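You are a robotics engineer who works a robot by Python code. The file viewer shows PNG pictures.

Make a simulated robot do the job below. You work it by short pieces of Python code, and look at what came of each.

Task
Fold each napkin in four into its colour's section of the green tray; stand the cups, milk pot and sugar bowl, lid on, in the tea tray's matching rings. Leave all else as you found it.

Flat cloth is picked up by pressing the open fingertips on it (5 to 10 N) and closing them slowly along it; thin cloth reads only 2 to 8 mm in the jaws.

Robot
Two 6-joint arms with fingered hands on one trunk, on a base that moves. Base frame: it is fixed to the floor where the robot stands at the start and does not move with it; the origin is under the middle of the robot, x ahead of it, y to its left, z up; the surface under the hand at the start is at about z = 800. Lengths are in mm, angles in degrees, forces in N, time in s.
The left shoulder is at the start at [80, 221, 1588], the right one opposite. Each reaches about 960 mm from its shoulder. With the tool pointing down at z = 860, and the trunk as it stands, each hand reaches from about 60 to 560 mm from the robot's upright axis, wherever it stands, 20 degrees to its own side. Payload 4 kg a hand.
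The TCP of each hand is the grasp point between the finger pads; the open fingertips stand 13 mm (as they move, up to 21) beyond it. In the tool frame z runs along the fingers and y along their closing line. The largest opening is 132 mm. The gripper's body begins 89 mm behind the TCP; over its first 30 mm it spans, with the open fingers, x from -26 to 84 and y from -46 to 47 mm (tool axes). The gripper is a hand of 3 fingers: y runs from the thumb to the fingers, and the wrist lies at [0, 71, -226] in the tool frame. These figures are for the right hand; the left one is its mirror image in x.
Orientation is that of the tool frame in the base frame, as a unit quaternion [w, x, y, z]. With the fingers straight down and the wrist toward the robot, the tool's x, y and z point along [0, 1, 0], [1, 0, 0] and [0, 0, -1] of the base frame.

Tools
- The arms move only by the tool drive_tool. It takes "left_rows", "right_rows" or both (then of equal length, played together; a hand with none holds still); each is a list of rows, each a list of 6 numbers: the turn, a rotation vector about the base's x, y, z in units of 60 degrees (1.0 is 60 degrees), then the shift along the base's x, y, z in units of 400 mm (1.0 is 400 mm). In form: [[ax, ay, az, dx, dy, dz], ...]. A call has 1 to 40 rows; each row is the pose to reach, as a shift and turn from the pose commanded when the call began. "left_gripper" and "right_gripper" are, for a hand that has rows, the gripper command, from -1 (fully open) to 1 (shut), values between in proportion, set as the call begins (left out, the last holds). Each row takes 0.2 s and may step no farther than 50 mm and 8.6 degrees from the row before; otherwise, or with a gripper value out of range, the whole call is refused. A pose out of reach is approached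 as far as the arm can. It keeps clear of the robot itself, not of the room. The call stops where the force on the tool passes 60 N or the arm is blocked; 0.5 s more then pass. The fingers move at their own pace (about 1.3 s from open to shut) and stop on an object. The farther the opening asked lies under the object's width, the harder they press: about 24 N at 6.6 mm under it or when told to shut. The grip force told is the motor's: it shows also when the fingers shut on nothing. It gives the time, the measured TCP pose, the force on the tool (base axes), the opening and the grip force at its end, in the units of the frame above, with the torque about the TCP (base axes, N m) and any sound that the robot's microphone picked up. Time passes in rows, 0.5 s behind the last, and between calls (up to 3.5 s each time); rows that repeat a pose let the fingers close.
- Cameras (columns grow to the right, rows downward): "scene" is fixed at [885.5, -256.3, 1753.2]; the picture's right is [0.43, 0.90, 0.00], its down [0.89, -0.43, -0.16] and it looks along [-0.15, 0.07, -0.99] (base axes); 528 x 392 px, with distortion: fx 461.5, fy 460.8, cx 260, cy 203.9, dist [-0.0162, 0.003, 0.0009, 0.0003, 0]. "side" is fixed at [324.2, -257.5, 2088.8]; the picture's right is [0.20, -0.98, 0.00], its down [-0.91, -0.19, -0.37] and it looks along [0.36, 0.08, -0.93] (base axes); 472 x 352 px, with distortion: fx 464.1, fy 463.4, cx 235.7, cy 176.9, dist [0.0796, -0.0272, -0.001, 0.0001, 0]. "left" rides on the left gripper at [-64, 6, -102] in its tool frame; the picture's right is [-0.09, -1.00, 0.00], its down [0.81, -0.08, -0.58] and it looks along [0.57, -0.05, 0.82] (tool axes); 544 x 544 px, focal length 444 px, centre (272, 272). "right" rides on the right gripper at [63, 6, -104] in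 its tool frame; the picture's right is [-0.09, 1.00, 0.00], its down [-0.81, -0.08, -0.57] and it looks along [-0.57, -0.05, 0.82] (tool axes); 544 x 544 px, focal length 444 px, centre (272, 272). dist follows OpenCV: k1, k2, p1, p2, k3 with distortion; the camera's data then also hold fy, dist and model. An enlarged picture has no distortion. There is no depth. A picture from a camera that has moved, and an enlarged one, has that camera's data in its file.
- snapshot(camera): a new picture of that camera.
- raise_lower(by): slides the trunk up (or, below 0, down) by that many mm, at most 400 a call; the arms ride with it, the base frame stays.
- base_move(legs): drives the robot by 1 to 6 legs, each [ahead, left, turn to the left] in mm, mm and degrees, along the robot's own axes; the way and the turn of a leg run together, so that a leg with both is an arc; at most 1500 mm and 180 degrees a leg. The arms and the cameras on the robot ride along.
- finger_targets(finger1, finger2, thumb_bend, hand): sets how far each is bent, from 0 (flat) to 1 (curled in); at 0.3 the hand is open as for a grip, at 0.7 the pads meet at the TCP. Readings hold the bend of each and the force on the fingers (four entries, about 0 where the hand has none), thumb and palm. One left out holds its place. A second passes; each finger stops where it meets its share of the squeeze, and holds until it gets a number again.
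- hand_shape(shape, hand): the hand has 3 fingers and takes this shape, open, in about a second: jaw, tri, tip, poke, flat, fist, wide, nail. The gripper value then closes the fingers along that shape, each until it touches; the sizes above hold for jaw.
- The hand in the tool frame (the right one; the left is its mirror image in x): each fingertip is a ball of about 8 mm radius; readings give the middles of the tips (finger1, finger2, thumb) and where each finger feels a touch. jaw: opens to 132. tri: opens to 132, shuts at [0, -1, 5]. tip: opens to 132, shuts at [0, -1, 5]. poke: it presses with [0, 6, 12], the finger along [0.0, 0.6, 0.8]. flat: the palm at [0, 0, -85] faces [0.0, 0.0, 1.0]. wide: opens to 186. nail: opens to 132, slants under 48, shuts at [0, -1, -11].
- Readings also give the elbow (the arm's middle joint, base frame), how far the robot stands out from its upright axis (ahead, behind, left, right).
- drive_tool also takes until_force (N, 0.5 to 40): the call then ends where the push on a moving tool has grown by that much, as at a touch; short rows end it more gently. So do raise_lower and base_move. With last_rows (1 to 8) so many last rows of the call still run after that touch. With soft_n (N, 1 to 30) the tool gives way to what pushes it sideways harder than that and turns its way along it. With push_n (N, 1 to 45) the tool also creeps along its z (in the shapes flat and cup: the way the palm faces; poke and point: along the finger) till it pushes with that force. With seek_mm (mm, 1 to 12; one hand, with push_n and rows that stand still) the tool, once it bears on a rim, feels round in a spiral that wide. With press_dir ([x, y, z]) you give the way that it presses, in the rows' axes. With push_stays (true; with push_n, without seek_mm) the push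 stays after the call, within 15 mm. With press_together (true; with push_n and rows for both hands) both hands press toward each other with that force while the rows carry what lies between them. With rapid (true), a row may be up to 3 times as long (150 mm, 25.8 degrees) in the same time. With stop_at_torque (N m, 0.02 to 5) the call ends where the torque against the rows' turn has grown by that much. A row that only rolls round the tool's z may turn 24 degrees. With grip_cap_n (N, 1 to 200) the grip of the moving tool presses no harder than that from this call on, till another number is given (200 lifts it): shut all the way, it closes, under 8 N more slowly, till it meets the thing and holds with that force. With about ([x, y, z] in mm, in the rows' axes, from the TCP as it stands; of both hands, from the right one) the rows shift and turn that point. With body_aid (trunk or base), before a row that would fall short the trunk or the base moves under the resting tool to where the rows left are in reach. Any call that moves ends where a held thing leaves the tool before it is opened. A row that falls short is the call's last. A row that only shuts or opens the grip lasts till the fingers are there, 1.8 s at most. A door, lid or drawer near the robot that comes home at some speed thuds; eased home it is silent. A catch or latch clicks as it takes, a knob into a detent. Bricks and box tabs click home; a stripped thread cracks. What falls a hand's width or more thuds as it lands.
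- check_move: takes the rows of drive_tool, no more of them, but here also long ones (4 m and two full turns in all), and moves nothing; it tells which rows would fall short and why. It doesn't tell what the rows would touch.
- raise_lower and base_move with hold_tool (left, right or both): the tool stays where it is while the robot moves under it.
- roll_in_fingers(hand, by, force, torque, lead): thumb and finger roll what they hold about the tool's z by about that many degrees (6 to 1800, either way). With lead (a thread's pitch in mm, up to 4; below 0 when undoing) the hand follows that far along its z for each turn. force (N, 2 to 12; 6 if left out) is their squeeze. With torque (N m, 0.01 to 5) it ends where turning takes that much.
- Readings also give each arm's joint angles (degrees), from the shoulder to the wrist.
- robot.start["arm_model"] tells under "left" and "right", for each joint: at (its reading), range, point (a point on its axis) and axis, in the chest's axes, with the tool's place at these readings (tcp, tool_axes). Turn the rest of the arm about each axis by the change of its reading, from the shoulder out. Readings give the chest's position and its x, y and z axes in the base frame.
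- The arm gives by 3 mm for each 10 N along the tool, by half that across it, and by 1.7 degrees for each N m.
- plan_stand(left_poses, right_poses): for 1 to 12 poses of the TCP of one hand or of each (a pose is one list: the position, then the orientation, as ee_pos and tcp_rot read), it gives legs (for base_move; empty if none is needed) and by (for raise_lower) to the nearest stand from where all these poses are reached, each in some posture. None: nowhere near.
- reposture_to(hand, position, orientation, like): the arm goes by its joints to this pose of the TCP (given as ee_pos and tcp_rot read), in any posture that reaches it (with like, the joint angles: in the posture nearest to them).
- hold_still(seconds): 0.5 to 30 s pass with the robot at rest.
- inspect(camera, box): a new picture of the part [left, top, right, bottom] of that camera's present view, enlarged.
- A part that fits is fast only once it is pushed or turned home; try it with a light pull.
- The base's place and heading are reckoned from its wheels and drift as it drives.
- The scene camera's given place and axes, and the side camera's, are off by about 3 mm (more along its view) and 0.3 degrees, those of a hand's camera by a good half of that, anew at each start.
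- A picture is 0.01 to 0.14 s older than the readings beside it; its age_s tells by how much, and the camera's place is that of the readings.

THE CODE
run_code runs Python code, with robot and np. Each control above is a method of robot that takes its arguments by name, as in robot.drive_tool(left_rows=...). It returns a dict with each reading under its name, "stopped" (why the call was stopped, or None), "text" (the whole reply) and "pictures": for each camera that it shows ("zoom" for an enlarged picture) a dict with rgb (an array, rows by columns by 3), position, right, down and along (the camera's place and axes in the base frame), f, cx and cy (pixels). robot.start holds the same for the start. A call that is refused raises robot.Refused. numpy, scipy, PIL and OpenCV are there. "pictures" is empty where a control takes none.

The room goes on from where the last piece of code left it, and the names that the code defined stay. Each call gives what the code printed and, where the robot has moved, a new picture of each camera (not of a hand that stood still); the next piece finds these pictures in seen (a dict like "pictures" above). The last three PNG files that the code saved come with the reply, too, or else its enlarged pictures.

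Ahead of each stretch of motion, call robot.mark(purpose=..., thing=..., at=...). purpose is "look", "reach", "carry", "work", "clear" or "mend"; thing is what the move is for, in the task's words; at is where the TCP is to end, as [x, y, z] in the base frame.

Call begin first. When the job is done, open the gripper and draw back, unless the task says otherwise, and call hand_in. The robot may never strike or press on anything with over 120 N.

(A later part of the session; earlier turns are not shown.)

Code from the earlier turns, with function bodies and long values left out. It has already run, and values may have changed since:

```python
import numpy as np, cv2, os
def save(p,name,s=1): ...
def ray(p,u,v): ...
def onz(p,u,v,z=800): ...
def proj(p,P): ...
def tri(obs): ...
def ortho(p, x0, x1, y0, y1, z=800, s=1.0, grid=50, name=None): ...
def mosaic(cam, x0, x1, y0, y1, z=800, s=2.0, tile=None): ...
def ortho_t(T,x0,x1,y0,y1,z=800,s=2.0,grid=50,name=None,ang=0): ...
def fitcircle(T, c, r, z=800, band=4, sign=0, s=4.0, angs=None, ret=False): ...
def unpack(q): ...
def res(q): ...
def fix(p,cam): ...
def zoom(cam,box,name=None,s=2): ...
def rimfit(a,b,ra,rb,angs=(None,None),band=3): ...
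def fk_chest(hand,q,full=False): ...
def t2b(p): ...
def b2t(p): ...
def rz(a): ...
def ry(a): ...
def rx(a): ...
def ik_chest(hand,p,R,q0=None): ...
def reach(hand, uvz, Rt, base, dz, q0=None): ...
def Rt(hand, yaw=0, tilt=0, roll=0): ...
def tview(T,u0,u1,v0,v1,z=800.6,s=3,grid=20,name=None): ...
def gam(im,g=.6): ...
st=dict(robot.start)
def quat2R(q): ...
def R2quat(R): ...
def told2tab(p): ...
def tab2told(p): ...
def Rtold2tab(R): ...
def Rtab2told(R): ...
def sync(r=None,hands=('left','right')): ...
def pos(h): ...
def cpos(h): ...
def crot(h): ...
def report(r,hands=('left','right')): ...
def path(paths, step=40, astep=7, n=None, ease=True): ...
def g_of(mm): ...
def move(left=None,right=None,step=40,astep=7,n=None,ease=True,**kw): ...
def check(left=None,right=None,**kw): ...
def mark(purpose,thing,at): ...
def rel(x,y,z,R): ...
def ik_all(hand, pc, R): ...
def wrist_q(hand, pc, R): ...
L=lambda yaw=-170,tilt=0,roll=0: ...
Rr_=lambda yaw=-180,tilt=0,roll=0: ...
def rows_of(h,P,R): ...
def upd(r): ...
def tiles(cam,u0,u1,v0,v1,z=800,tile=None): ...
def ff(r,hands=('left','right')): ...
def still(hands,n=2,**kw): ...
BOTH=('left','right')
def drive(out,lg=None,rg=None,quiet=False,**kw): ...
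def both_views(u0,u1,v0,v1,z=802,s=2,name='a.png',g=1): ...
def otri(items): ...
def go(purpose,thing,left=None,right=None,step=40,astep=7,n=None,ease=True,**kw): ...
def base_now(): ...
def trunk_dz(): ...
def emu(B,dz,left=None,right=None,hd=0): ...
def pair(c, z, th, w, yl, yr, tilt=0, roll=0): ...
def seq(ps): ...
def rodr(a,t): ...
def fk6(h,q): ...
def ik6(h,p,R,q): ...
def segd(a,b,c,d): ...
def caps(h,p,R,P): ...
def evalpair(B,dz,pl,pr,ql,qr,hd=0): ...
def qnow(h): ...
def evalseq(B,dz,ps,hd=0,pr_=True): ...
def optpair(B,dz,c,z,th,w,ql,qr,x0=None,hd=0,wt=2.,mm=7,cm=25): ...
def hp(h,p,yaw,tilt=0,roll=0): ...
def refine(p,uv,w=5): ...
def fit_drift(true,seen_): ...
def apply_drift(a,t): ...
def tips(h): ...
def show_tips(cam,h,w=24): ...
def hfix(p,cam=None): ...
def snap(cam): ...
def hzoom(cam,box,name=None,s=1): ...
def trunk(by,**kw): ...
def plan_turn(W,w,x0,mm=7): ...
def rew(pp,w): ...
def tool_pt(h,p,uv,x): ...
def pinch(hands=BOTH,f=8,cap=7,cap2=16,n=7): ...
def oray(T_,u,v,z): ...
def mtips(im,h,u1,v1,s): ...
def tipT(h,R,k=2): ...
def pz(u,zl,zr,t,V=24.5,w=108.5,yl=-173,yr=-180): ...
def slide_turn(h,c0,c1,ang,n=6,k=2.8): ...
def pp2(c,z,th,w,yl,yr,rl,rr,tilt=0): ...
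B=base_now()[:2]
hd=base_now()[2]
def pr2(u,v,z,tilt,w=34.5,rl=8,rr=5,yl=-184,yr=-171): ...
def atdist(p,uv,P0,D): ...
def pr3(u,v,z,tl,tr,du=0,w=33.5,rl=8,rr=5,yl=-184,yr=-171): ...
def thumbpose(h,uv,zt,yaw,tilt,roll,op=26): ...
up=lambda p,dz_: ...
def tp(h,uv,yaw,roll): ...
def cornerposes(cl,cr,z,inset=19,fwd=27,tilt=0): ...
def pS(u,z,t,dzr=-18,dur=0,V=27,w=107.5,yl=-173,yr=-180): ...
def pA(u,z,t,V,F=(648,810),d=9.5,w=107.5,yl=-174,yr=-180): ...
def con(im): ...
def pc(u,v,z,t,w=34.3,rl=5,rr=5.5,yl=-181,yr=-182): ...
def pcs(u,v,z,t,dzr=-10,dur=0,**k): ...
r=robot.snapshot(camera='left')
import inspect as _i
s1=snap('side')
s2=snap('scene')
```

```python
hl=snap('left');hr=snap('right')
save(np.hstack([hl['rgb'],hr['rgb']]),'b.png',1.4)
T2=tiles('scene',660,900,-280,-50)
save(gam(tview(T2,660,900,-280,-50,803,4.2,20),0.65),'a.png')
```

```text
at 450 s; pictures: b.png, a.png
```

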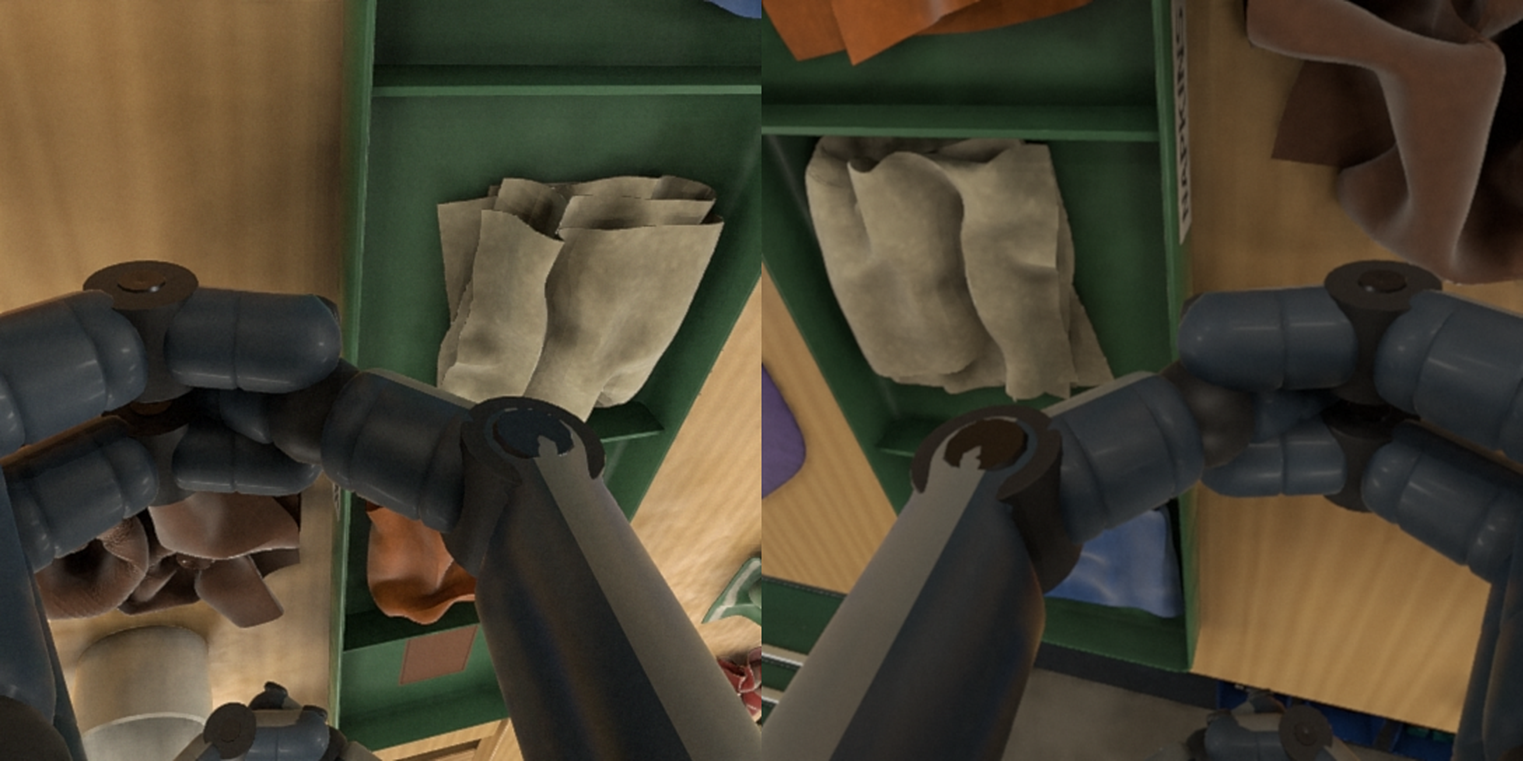

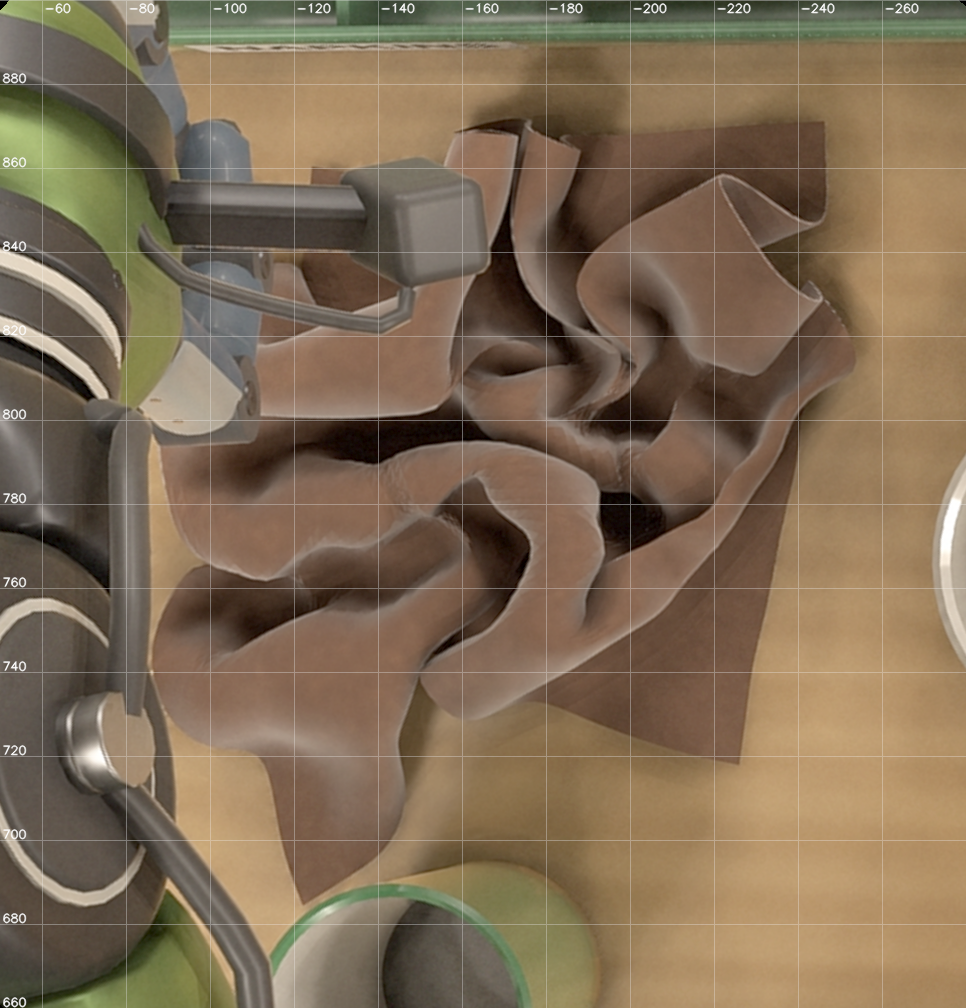

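```python
def thumbpose2(h,uv,zt,yaw,lift=7,roll=0,op=26):
    # lift: turn about the hand's own x so that the fingers stand higher than the thumb
    R=Rt(h,yaw,0,roll)
    for s in (1,-1):
        R2=R@rx(s*lift)
        if (R2@[0,1,0])[2]>(R@[0,1,0])[2]: break
    o=R2@np.array([0,-(op/2+9.3),3.7]);return (np.array([uv[0],uv[1],zt],float)-o,R2)
def tipz(pose,op=26):
    p,R=pose;return np.array([p+R@np.array(t) for t in ([12,op/2+8.5,4.5],[-12,op/2+8.5,4.5],[0,-(op/2+9.3),3.7])]).round(1)
for yaw,roll,lift in((-200,10,14),(-204,8,13),(-200,14,17)):
    aL=thumbpose2('left',(705,-126),810,yaw,lift,roll);print(yaw,roll,aL[0].round(1));print(tipz(aL))
    pk=(np.array([760,-275,935.]),Rt('right',-172,5,5))
    evalseq(B,202,[((np.array([760,-40,900.]),Rt('left',-190,0,7)),pk),(aL,pk)],hd=hd)
    print('finger to cup axis',[np.linalg.norm(t[:2]-[668.7,-166.4]).round(1) for t in tipz(aL)])
print(B,hd,trunk_dz())
```

```text
-200 10 [ 685.5 -117.5  817.6]
[[ 660.8 -121.   819.1]
 [ 669.   -98.8  815.2]
 [ 705.  -126.   810. ]]
0 [ -24.    7.  107.   -4.  -73. -164.] 8 [   2.    1.  120.   -0.  -77. -171.] 1 clear 160
1 [ -34.    7.   94.    2.  -71. -165.] 7 [   2.    1.  120.   -0.  -77. -171.] 1 clear 95
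finger to cup axis [np.float64(46.1), np.float64(67.6), np.float64(54.3)]
-204 8 [ 685.9 -116.4  817.4]
[[ 661.  -118.3  818.1]
 [ 670.7  -96.6  815. ]
 [ 705.  -126.   810. ]]
0 [ -24.    7.  107.   -4.  -73. -164.] 8 [   2.    1.  120.   -0.  -77. -171.] 1 clear 160
1 [ -34.    8.   94.    1.  -71. -168.] 4 [   2.    1.  120.   -0.  -77. -171.] 1 clear 91
finger to cup axis [np.float64(48.7), np.float64(69.8), np.float64(54.3)]
-200 14 [ 686.  -116.8  818.1]
[[ 661.3 -120.1  820.9]
 [ 669.5  -98.2  815.5]
 [ 705.  -126.   810. ]]
0 [ -24.    7.  107.   -4.  -73. -164.] 8 [   2.    1.  120.   -0.  -77. -171.] 1 clear 160
1 [ -31.    8.   93.    7.  -72. -167.] 5 [   2.    1.  120.   -0.  -77. -171.] 1 clear 100
finger to cup axis [np.float64(46.9), np.float64(68.2), np.float64(54.3)]
(np.float64(237.8213704195093), np.float64(-59.009712566014265)) 0.37161512883754 202.0
at 450 s; pictures: none, as the robot has not moved
```

```python
aL=thumbpose2('left',(706,-125.5),814,-202,15,12)
pk=(np.array([755,-262,945.]),Rt('right',-166,3,5))
mark('reach','brown napkin',aL[0])
for h in BOTH:
    r=robot.hand_shape(shape='jaw',hand=h);upd(r)
sync()
pl=[((800,-20,915),Rt('left',-188,8,7)),(aL[0]+[20,32,72],aL[1]),(aL[0]+[2,13,28],aL[1]),aL]
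pr=[((830,-215,938),Rt('right',-172,10,5)),((770,-255,945),Rt('right',-167,4,5)),pk,pk]
P=[((np.array(a[0],float),a[1]),(np.array(b[0],float),b[1])) for a,b in zip(pl,pr)]
evalseq(B,202,P,hd=hd)
r=go('reach','brown napkin',pl,pr,step=34,lg=26,rg=26);ff(r)
pl_=snap('left');pr_=snap('right')
save(gam(np.hstack([mtips(tview([pl_],640,770,-190,-70,803,5,10),'left',770,-70,5),mtips(tview(tiles('scene',640,770,-190,-70),640,770,-190,-70,803,5,10),'left',770,-70,5)]),.7),'a.png')
```

```text
0 [ -21.    8.  107.   -6.  -66. -166.] 6 [  -7.    8.  110.   -7.  -70. -163.] 9 clear 120
1 [ -27.   10.  104.    7.  -83. -171.] 1 [  -3.    4.  119.   -6.  -80. -163.] 9 clear 100
2 [ -31.    7.  100.    6.  -76. -169.] 3 [  -2.    2.  121.   -6.  -82. -163.] 9 clear 96
3 [ -32.    8.   95.    5.  -71. -168.] 4 [  -2.    2.  121.   -6.  -82. -163.] 9 clear 85
t 454.8 stopped None
  left [ 686.9 -116.4  821.7] F [0.2, -0.3, -2.1] open 25.1 grip 0.0 q [-32.3, 6.6, 0.0, 95.7, 4.9, -71.4, -167.7]
  right [ 755.  -262.4  945.2] F [0.5, 0.9, -0.1] open 26.4 grip 0.0 q [-2.2, 1.2, 0.0, 122.2, -6.5, -81.7, -163.3]
   left fingers [0.0, 0.0, 0.0, 0.0, 0.0, 0.1] tips [[-11.6, 20.1, 5.4], [12.2, 20.9, 4.6], [-0.2, -22.1, 3.2]] tq [-0.02, 0.05, 0.0]
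   right fingers [0.0, 0.0, 0.1, 0.1, 0.0, 0.0] tips [[12.2, 21.9, 4.5], [-12.2, 20.9, 4.3], [0.7, -22.0, 4.4]] tq [-0.1, 0.09, -0.03]
at 455 s; pictures: scene, right, left, side, a.png
```

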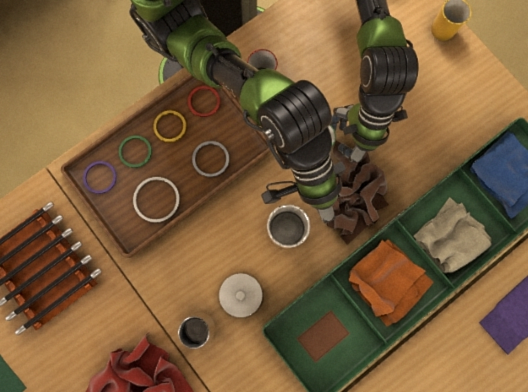

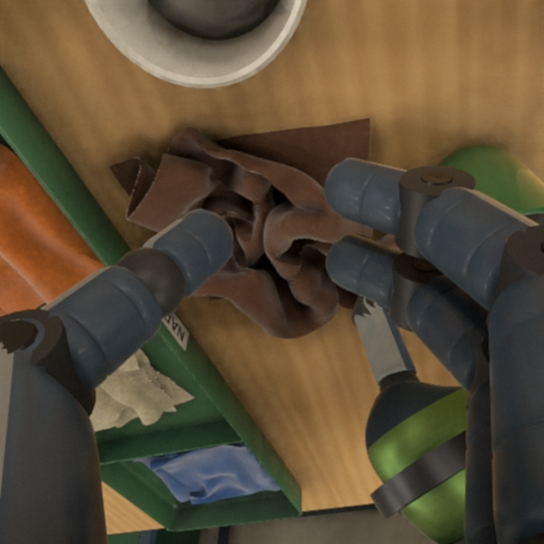

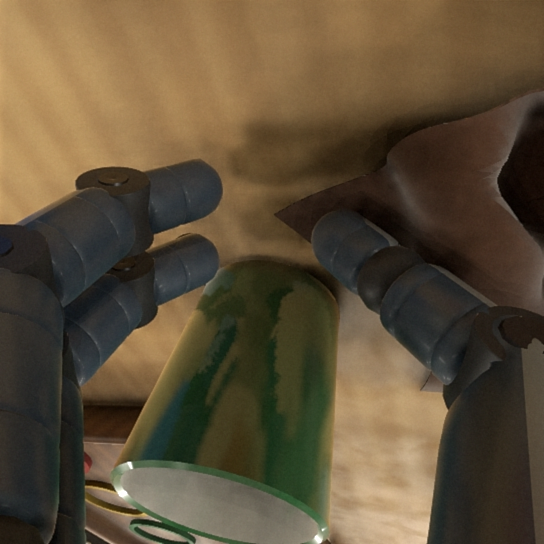

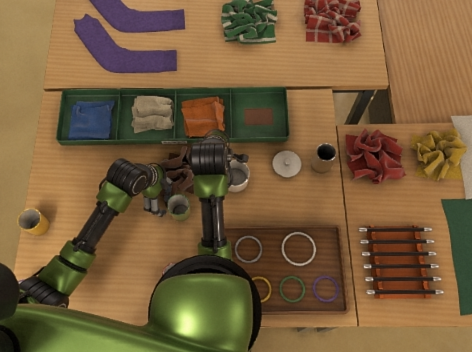

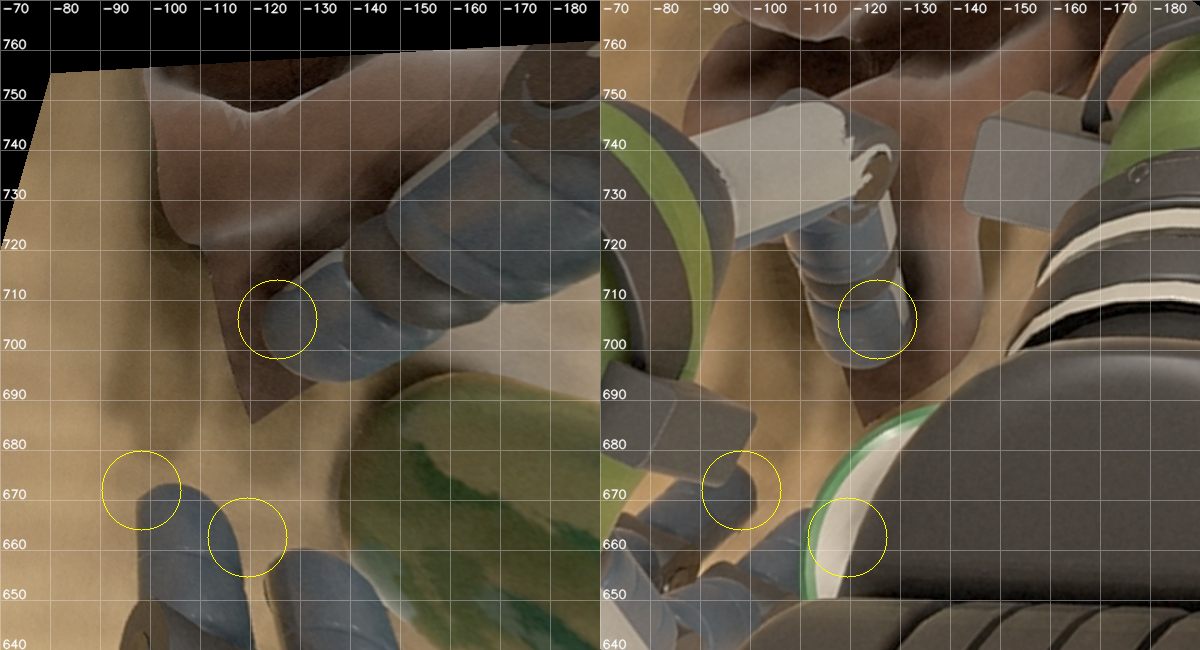

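```python
mark('work','brown napkin',(660,140,816))
r=still(['left'],4,push_n=6);ff(r,['left'])
sync()
zt=(cpos('left')+crot('left')@np.array([0,-22.3,3.7]))[2];print(zt)
pl=[thumbpose2('left',(712,-60),zt,-196,13,9),thumbpose2('left',(708,40),zt,-184,10,4),thumbpose2('left',(684,142),zt,-174,7,0)]
evalseq(B,202,[(a,pk) for a in pl],hd=hd)
r=go('work','brown napkin',left=pl,step=24,push_n=6);ff(r,['left'])
T,T2=both_views(600,900,-230,200,z=802,s=1.8,name='b.png',g=.75)
pr_=snap('right');save(gam(pr_['rgb'],.7),'a.png',1.5)
```

```text
t 455.8 stopped None
  left [ 686.8 -117.3  818.6] F [2.3, 1.9, 6.8] open 25.7 grip 0.1 q [-32.6, 6.3, 0.0, 95.5, 4.6, -70.2, -167.5]
   left fingers [0.1, 0.0, 0.1, 0.1, 8.3, 0.1] tips [[-11.6, 20.1, 5.4], [12.2, 20.9, 4.6], [0.0, -21.0, 3.8]] tq [-0.05, -0.2, 0.05]
811.2160192281149
0 [ -26.    3.  100.    3.  -73. -168.] 4 [  -2.    2.  121.   -6.  -82. -163.] 9 clear 144
1 [ -17.   -3.  107.   -3.  -74. -166.] 6 [  -2.    2.  121.   -6.  -82. -163.] 9 clear 221
2 [  -6.  -11.  114.   -7.  -71. -168.] 4 [  -2.    2.  121.   -6.  -82. -163.] 9 clear 296
t 459.2 stopped None
  left [661.7 139.5 818.5] F [2.2, -1.5, 6.0] open 24.8 grip 0.1 q [-4.7, -11.9, 0.0, 115.0, -5.3, -70.5, -169.6]
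   left fingers [0.0, 0.0, 0.1, 0.0, 0.0, 0.0] tips [[-11.6, 20.1, 5.4], [12.2, 20.9, 4.6], [0.6, -23.3, 4.6]] tq [0.14, -0.1, -0.02]
at 459 s; pictures: scene, left, side, b.png, a.png
```

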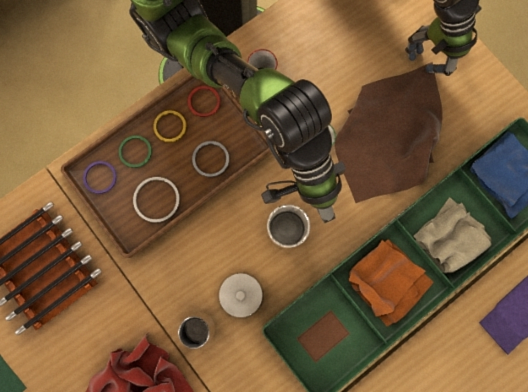

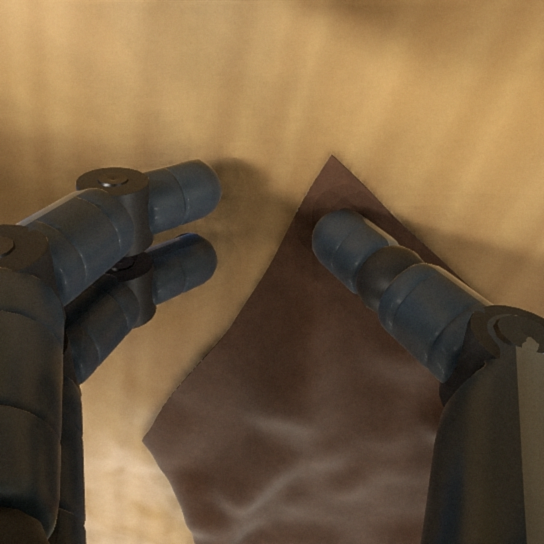

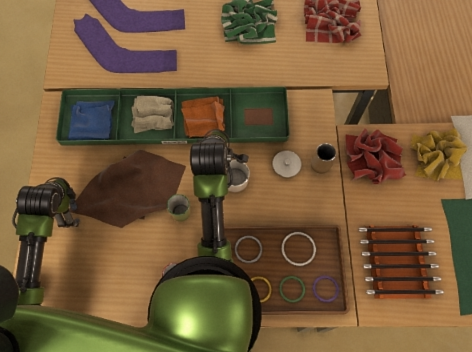

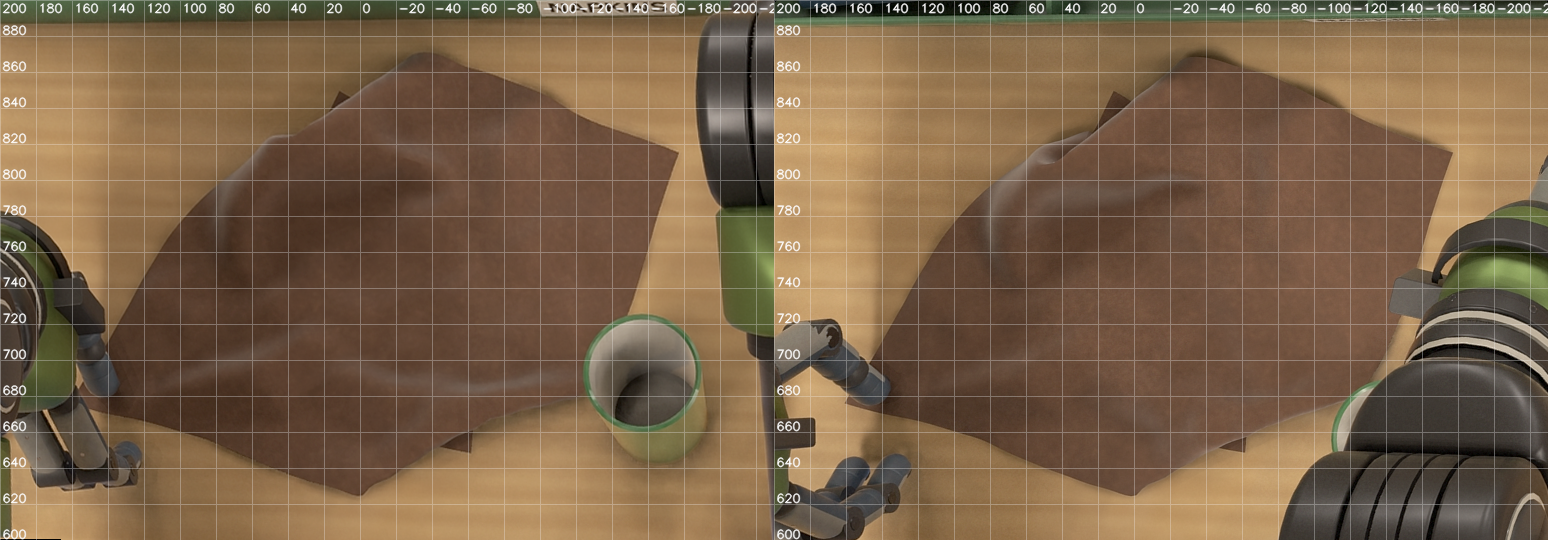

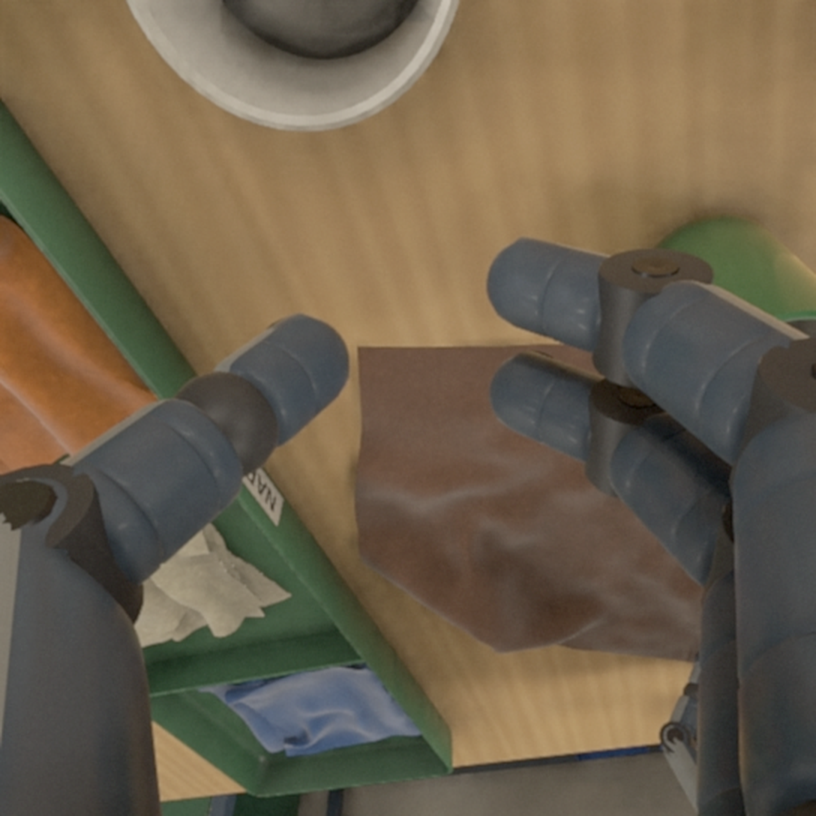

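```python
sync()
zt=(cpos('left')+crot('left')@np.array([0,-22.3,3.7]))[2];print(zt)
pl=[thumbpose2('left',(715,153),zt,-174,7,0),thumbpose2('left',(745,162),zt,-174,7,0)]
r=go('work','brown napkin',left=pl,step=22,push_n=6);ff(r,['left'])
T,T2=both_views(600,900,-230,200,z=802,s=1.8,name='b.png',g=.75)
```

```text
812.1264418093702
t 460.9 stopped None
  left [721.6 159.3 816.6] F [-3.2, -0.6, 12.5] open 24.5 grip 0.0 q [-1.3, -2.7, 0.0, 105.7, -4.2, -70.3, -172.8]
   left fingers [0.0, 0.1, 0.0, 0.0, 0.7, 0.1] tips [[-11.6, 20.1, 5.4], [12.2, 20.9, 4.6], [-0.2, -19.4, 3.0]] tq [-0.05, -0.18, 0.0]
at 461 s; pictures: scene, left, side, b.png
```

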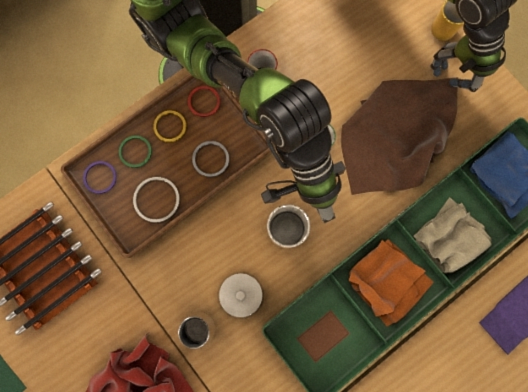

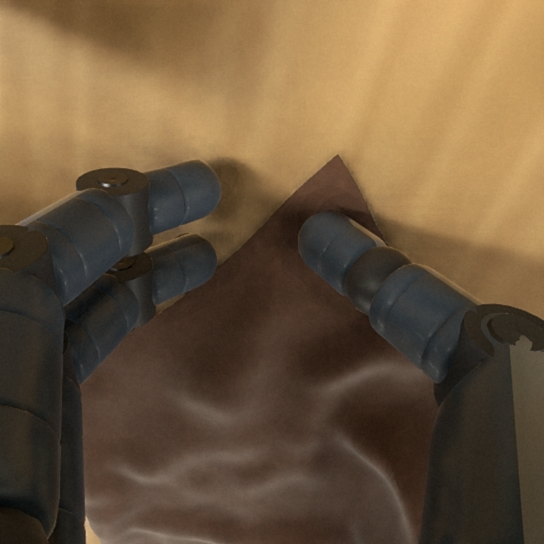

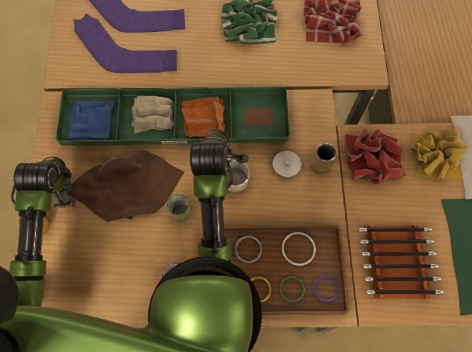

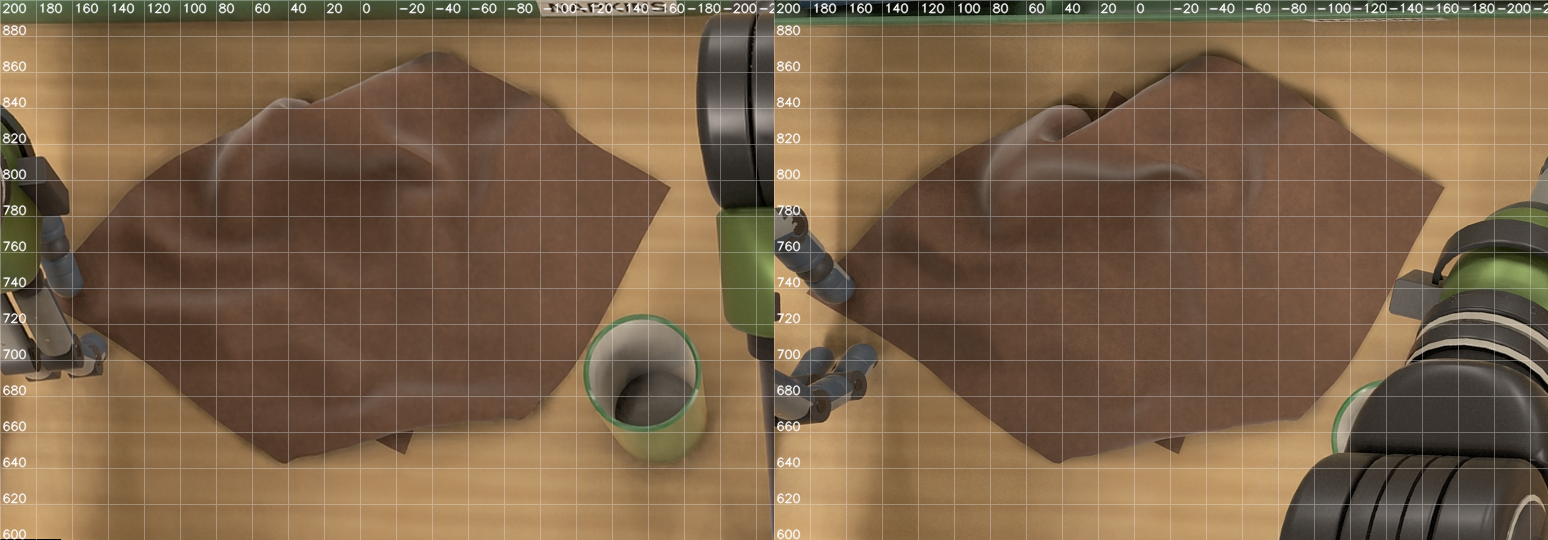

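```python
def fingerpose(h,uv,zt,yaw,dip=14,roll=6,op=26,x=12):
    R=Rt(h,yaw,0,roll)
    for s in (1,-1):
        R2=R@rx(s*dip)
        if (R2@[0,1,0])[2]<(R@[0,1,0])[2]: break
    o=R2@np.array([x if h=='right' else -x,op/2+8.6,4.5]);return (np.array([uv[0],uv[1],zt],float)-o,R2)
aR=fingerpose('right',(652.5,-22),815,-200,14,7);print(aR[0],tipz(aR))
pr=[((715,-170,940),Rt('right',-180,6,6)),((680,-60,905),Rt('right',-196,12,7)),up(aR,30),aR]
cl=(cpos('left'),crot('left'))
evalseq(B,202,[(cl,(np.array(b[0],float),b[1])) for b in pr],hd=hd)
r=go('reach','brown napkin',right=pr,step=36);ff(r,['right'])
pr_=snap('right');T2=tiles('scene',620,700,-60,20,tile=30);T=tiles('side',620,700,-60,20,tile=30)
save(gam(np.hstack([mtips(tview([pr_],620,700,-60,20,801.5,8,10),'right',700,20,8),mtips(tview(T2,620,700,-60,20,801.5,8,10),'right',700,20,8)]),.7),'a.png')
```

```text
[667.07  -5.23 826.72] [[652.6 -22.  815. ]
 [644.4   0.4 817.8]
 [688.2   2.2 829.5]]
0 [  -2.   -2.  105.   -5.  -71. -172.] 0 [ -15.   -5.  127.   -7.  -76. -164.] 8 clear 224
1 [  -2.   -2.  105.   -5.  -71. -172.] 0 [ -34.  -10.  123.  -13.  -61. -160.] 12 clear 118
2 [  -2.   -2.  105.   -5.  -71. -172.] 0 [ -41.  -10.  114.  -18.  -50. -151.] 21 clear 89
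3 [  -2.   -2.  105.   -5.  -71. -172.] 0 [ -41.  -11.  109.  -20.  -45. -148.] 24 clear 101
t 464.7 stopped None
  right [667.5  -4.7 826.5] F [-1.3, 1.7, -0.1] open 26.4 grip 0.0 q [-42.0, -10.4, 0.0, 108.7, -21.7, -45.1, -146.2]
   right fingers [0.0, 0.0, 0.1, 0.0, 0.1, 0.0] tips [[12.2, 21.9, 4.5], [-12.2, 20.9, 4.3], [0.7, -22.0, 4.4]] tq [-0.18, -0.16, -0.13]
at 465 s; pictures: scene, right, side, a.png
```

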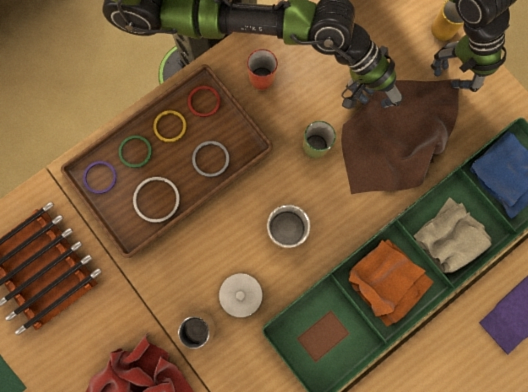

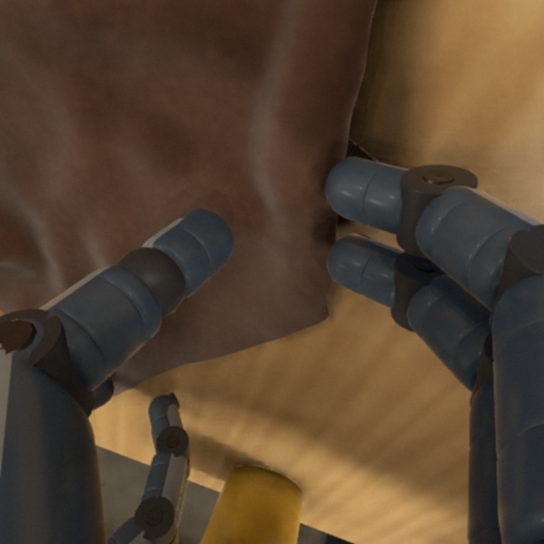

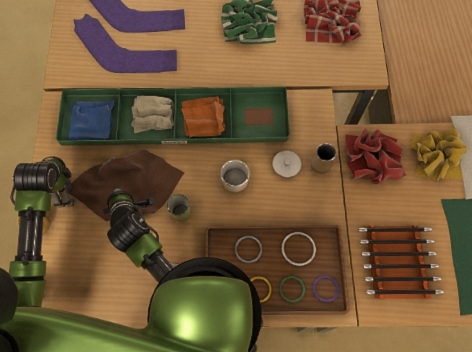

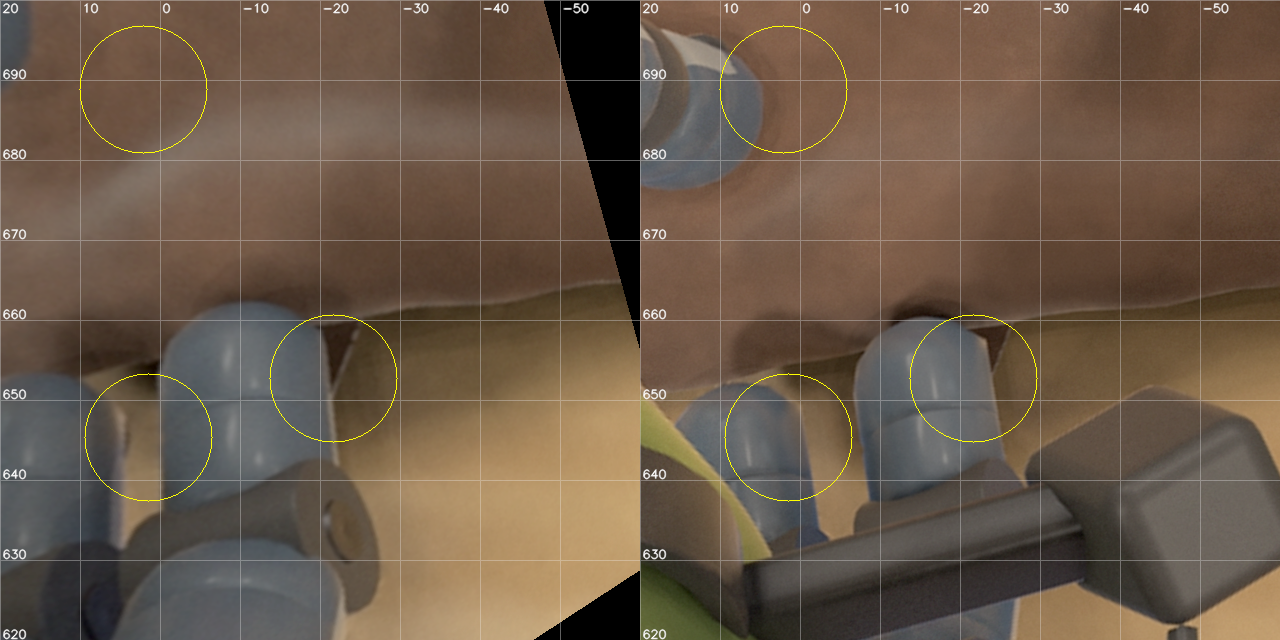

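```python
mark('work','brown napkin',(620,-20,821))
r=move(right=[cpos('right')+[-0.3,1.0,-3]],n=1,ease=False,quiet=True)
r=still(['right'],4,push_n=6);ff(r,['right']);print([b2t(t).round(1) for t in tips('right')])
sync()
r=go('work','brown napkin',right=[cpos('right')+[-38,-11,0]],step=12,push_n=6);ff(r,['right'])
T,T2=both_views(560,900,-200,200,z=802,s=1.9,name='b.png',g=.75)
pr_=snap('right');save(gam(pr_['rgb'],.7),'a.png',1.5)
```

```text
t 466.7 stopped None
  right [668.8  -2.6 819.6] F [-0.7, 0.3, 4.9] open 26.0 grip 0.0 q [-42.2, -10.0, 0.0, 107.2, -22.3, -44.2, -145.5]
   right fingers [0.1, 0.1, 0.0, 0.1, 0.0, 0.1] tips [[12.4, 18.9, 3.2], [-12.2, 20.9, 4.3], [0.7, -22.0, 4.4]] tq [-0.22, 0.01, -0.08]
[array([656.4, -19.2, 809.9]), array([646.6,   3.4, 811. ]), array([690.1,   4.1, 821.5])]
t 468.4 stopped None
  right [634.3 -10.6 817.8] F [3.0, 3.2, 12.1] open 25.4 grip 0.1 q [-45.7, -14.9, 0.0, 111.0, -26.7, -44.3, -140.1]
   right fingers [4.3, 1.1, 0.0, 0.0, 0.0, 0.0] tips [[11.8, 16.4, 3.3], [-11.6, 19.5, 5.6], [0.7, -22.0, 4.4]] tq [-0.29, -0.03, -0.03]
at 469 s; pictures: scene, right, side, b.png, a.png
```

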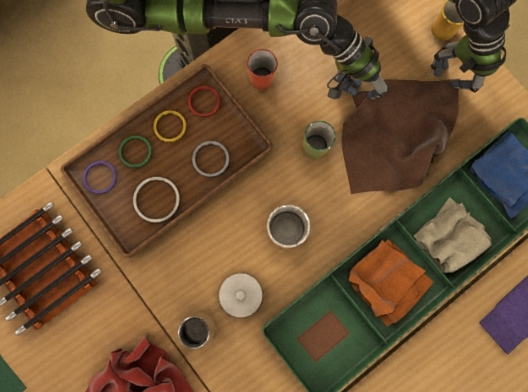

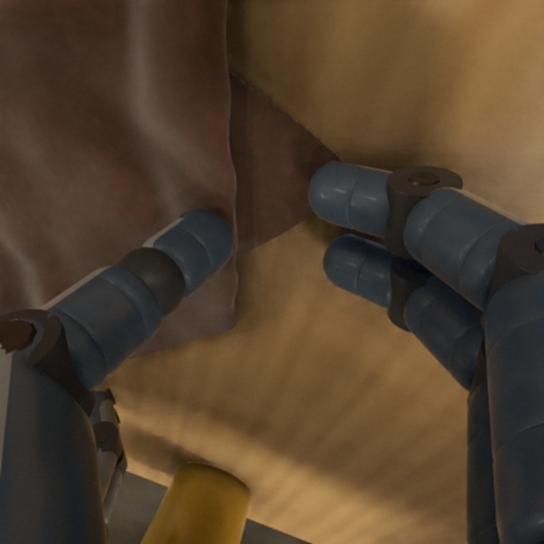

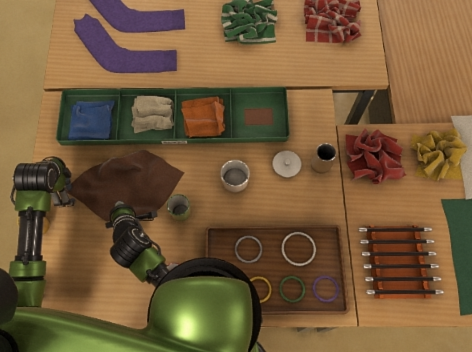

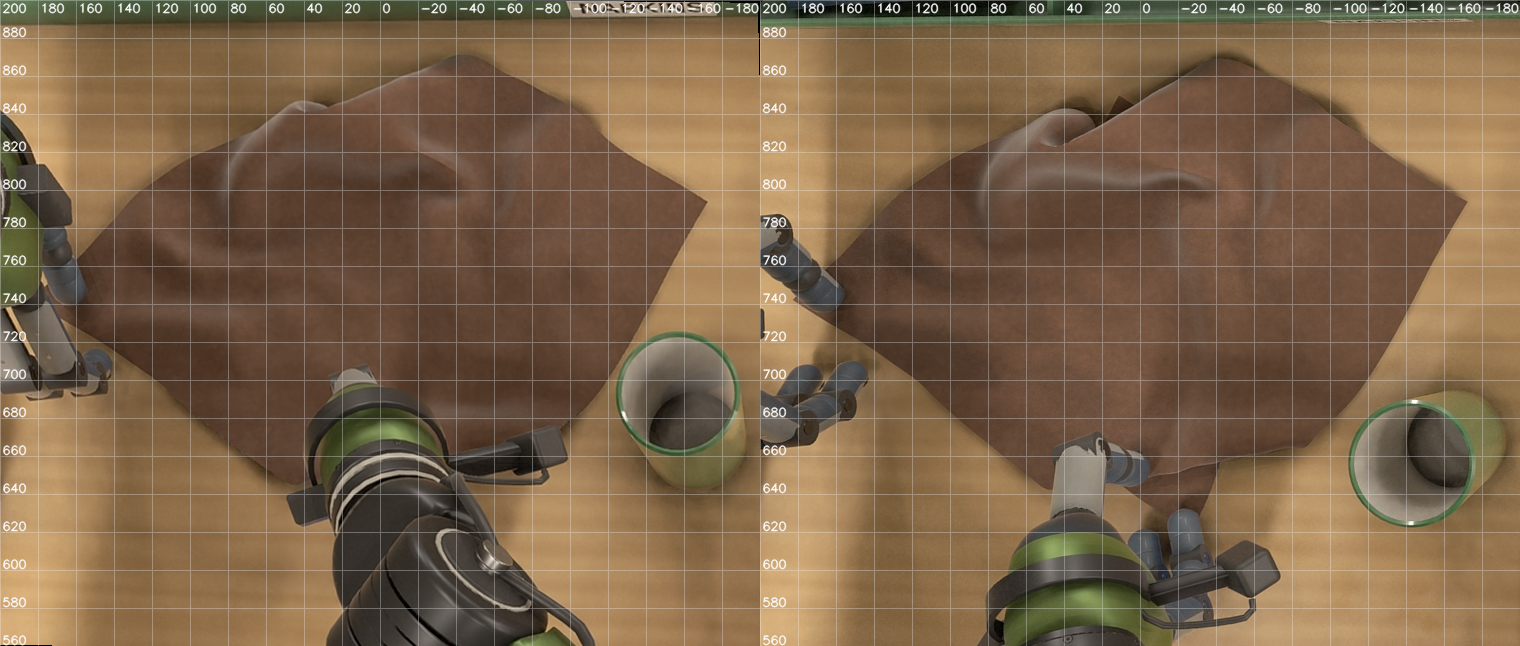

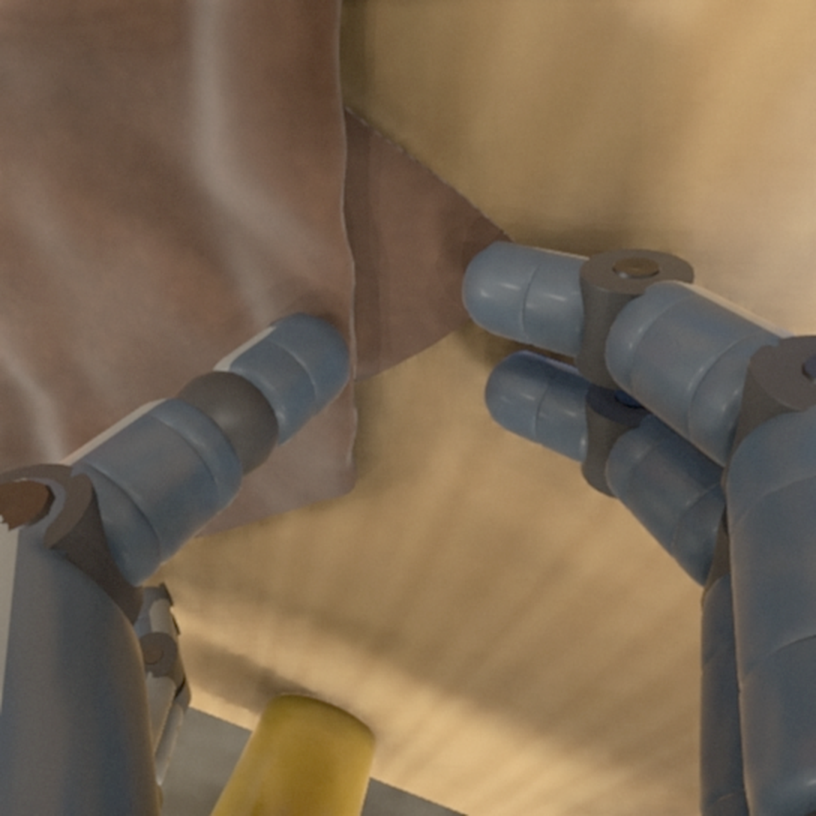

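```python
sync()
print([b2t(t).round(1) for t in tips('right')],[b2t(t).round(1) for t in tips('left')])
ztl=(cpos('left')+crot('left')@np.array([0,-22.3,3.7]))[2]+1.0
ztr=(cpos('right')+crot('right')@np.array([12,21.6,4.5]))[2]+1.0;print(ztl,ztr)
ps=[(thumbpose2('left',(690,154),ztl,-174,7,0),fingerpose('right',(583,-42),ztr,-197,12,11)),
    (thumbpose2('left',(615,145),ztl,-174,7,0),fingerpose('right',(538,-68),ztr,-193,11,12)),
    (thumbpose2('left',(540,139),ztl,-174,7,0),fingerpose('right',(501,-84),ztr,-190,10,12)),
    (thumbpose2('left',(490,137),ztl,-174,7,0),fingerpose('right',(480,-88),ztr,-188,10,12))]
evalseq(B,202,ps,hd=hd)
r=go('work','brown napkin',*seq(ps),step=22,push_n=5);ff(r)
T,T2=both_views(440,860,-200,200,z=802,s=1.9,name='b.png',g=.75)
```

```text
[array([624.1, -25.9, 808.6]), array([613.9,  -4.5, 808.2]), array([655.6,  -3.9, 819.9])] [array([700.7, 168.7, 814.6]), array([702.5, 145. , 815.4]), array([743.8, 161.8, 811.2])]
812.3272437255639 806.9500914921316
0 [  -3.  -10.  114.   -5.  -71. -171.] 1 [ -46.  -21.  116.  -26.  -45. -136.] 31 clear 126
1 [  -6.  -22.  123.   -7.  -69. -167.] 5 [ -50.  -28.  121.  -32.  -47. -125.] 26 clear 134
2 [ -11.  -34.  130.  -10.  -65. -161.] 11 [ -56.  -32.  124.  -38.  -52. -115.] 23 clear 136
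3 [ -17.  -43.  134.  -14.  -61. -154.] 13 [ -62.  -34.  125.  -42.  -57. -107.] 22 clear 136
t 472.2 stopped None
  left [468.9 135.3 817.7] F [2.6, 1.1, 4.1] open 24.8 grip 0.1 q [-15.1, -43.0, 0.0, 133.5, -12.6, -60.1, -155.9]
  right [499.2 -74.5 821. ] F [6.2, 4.4, 18.4] open 27.6 grip 0.1 q [-63.3, -34.1, 0.0, 125.4, -42.3, -57.3, -106.7]
   left fingers [0.2, 0.0, 0.1, 0.0, 5.1, 0.0] tips [[-11.6, 20.1, 5.4], [12.2, 20.9, 4.6], [-0.1, -22.1, 3.9]] tq [-0.05, -0.06, 0.0]
   right fingers [16.2, 0.1, 0.1, 0.0, 0.0, 0.1] tips [[11.4, 22.2, 5.1], [-12.0, 20.4, 5.3], [0.7, -22.0, 4.4]] tq [-0.44, 0.1, -0.02]
at 472 s; pictures: scene, right, left, side, b.png
```

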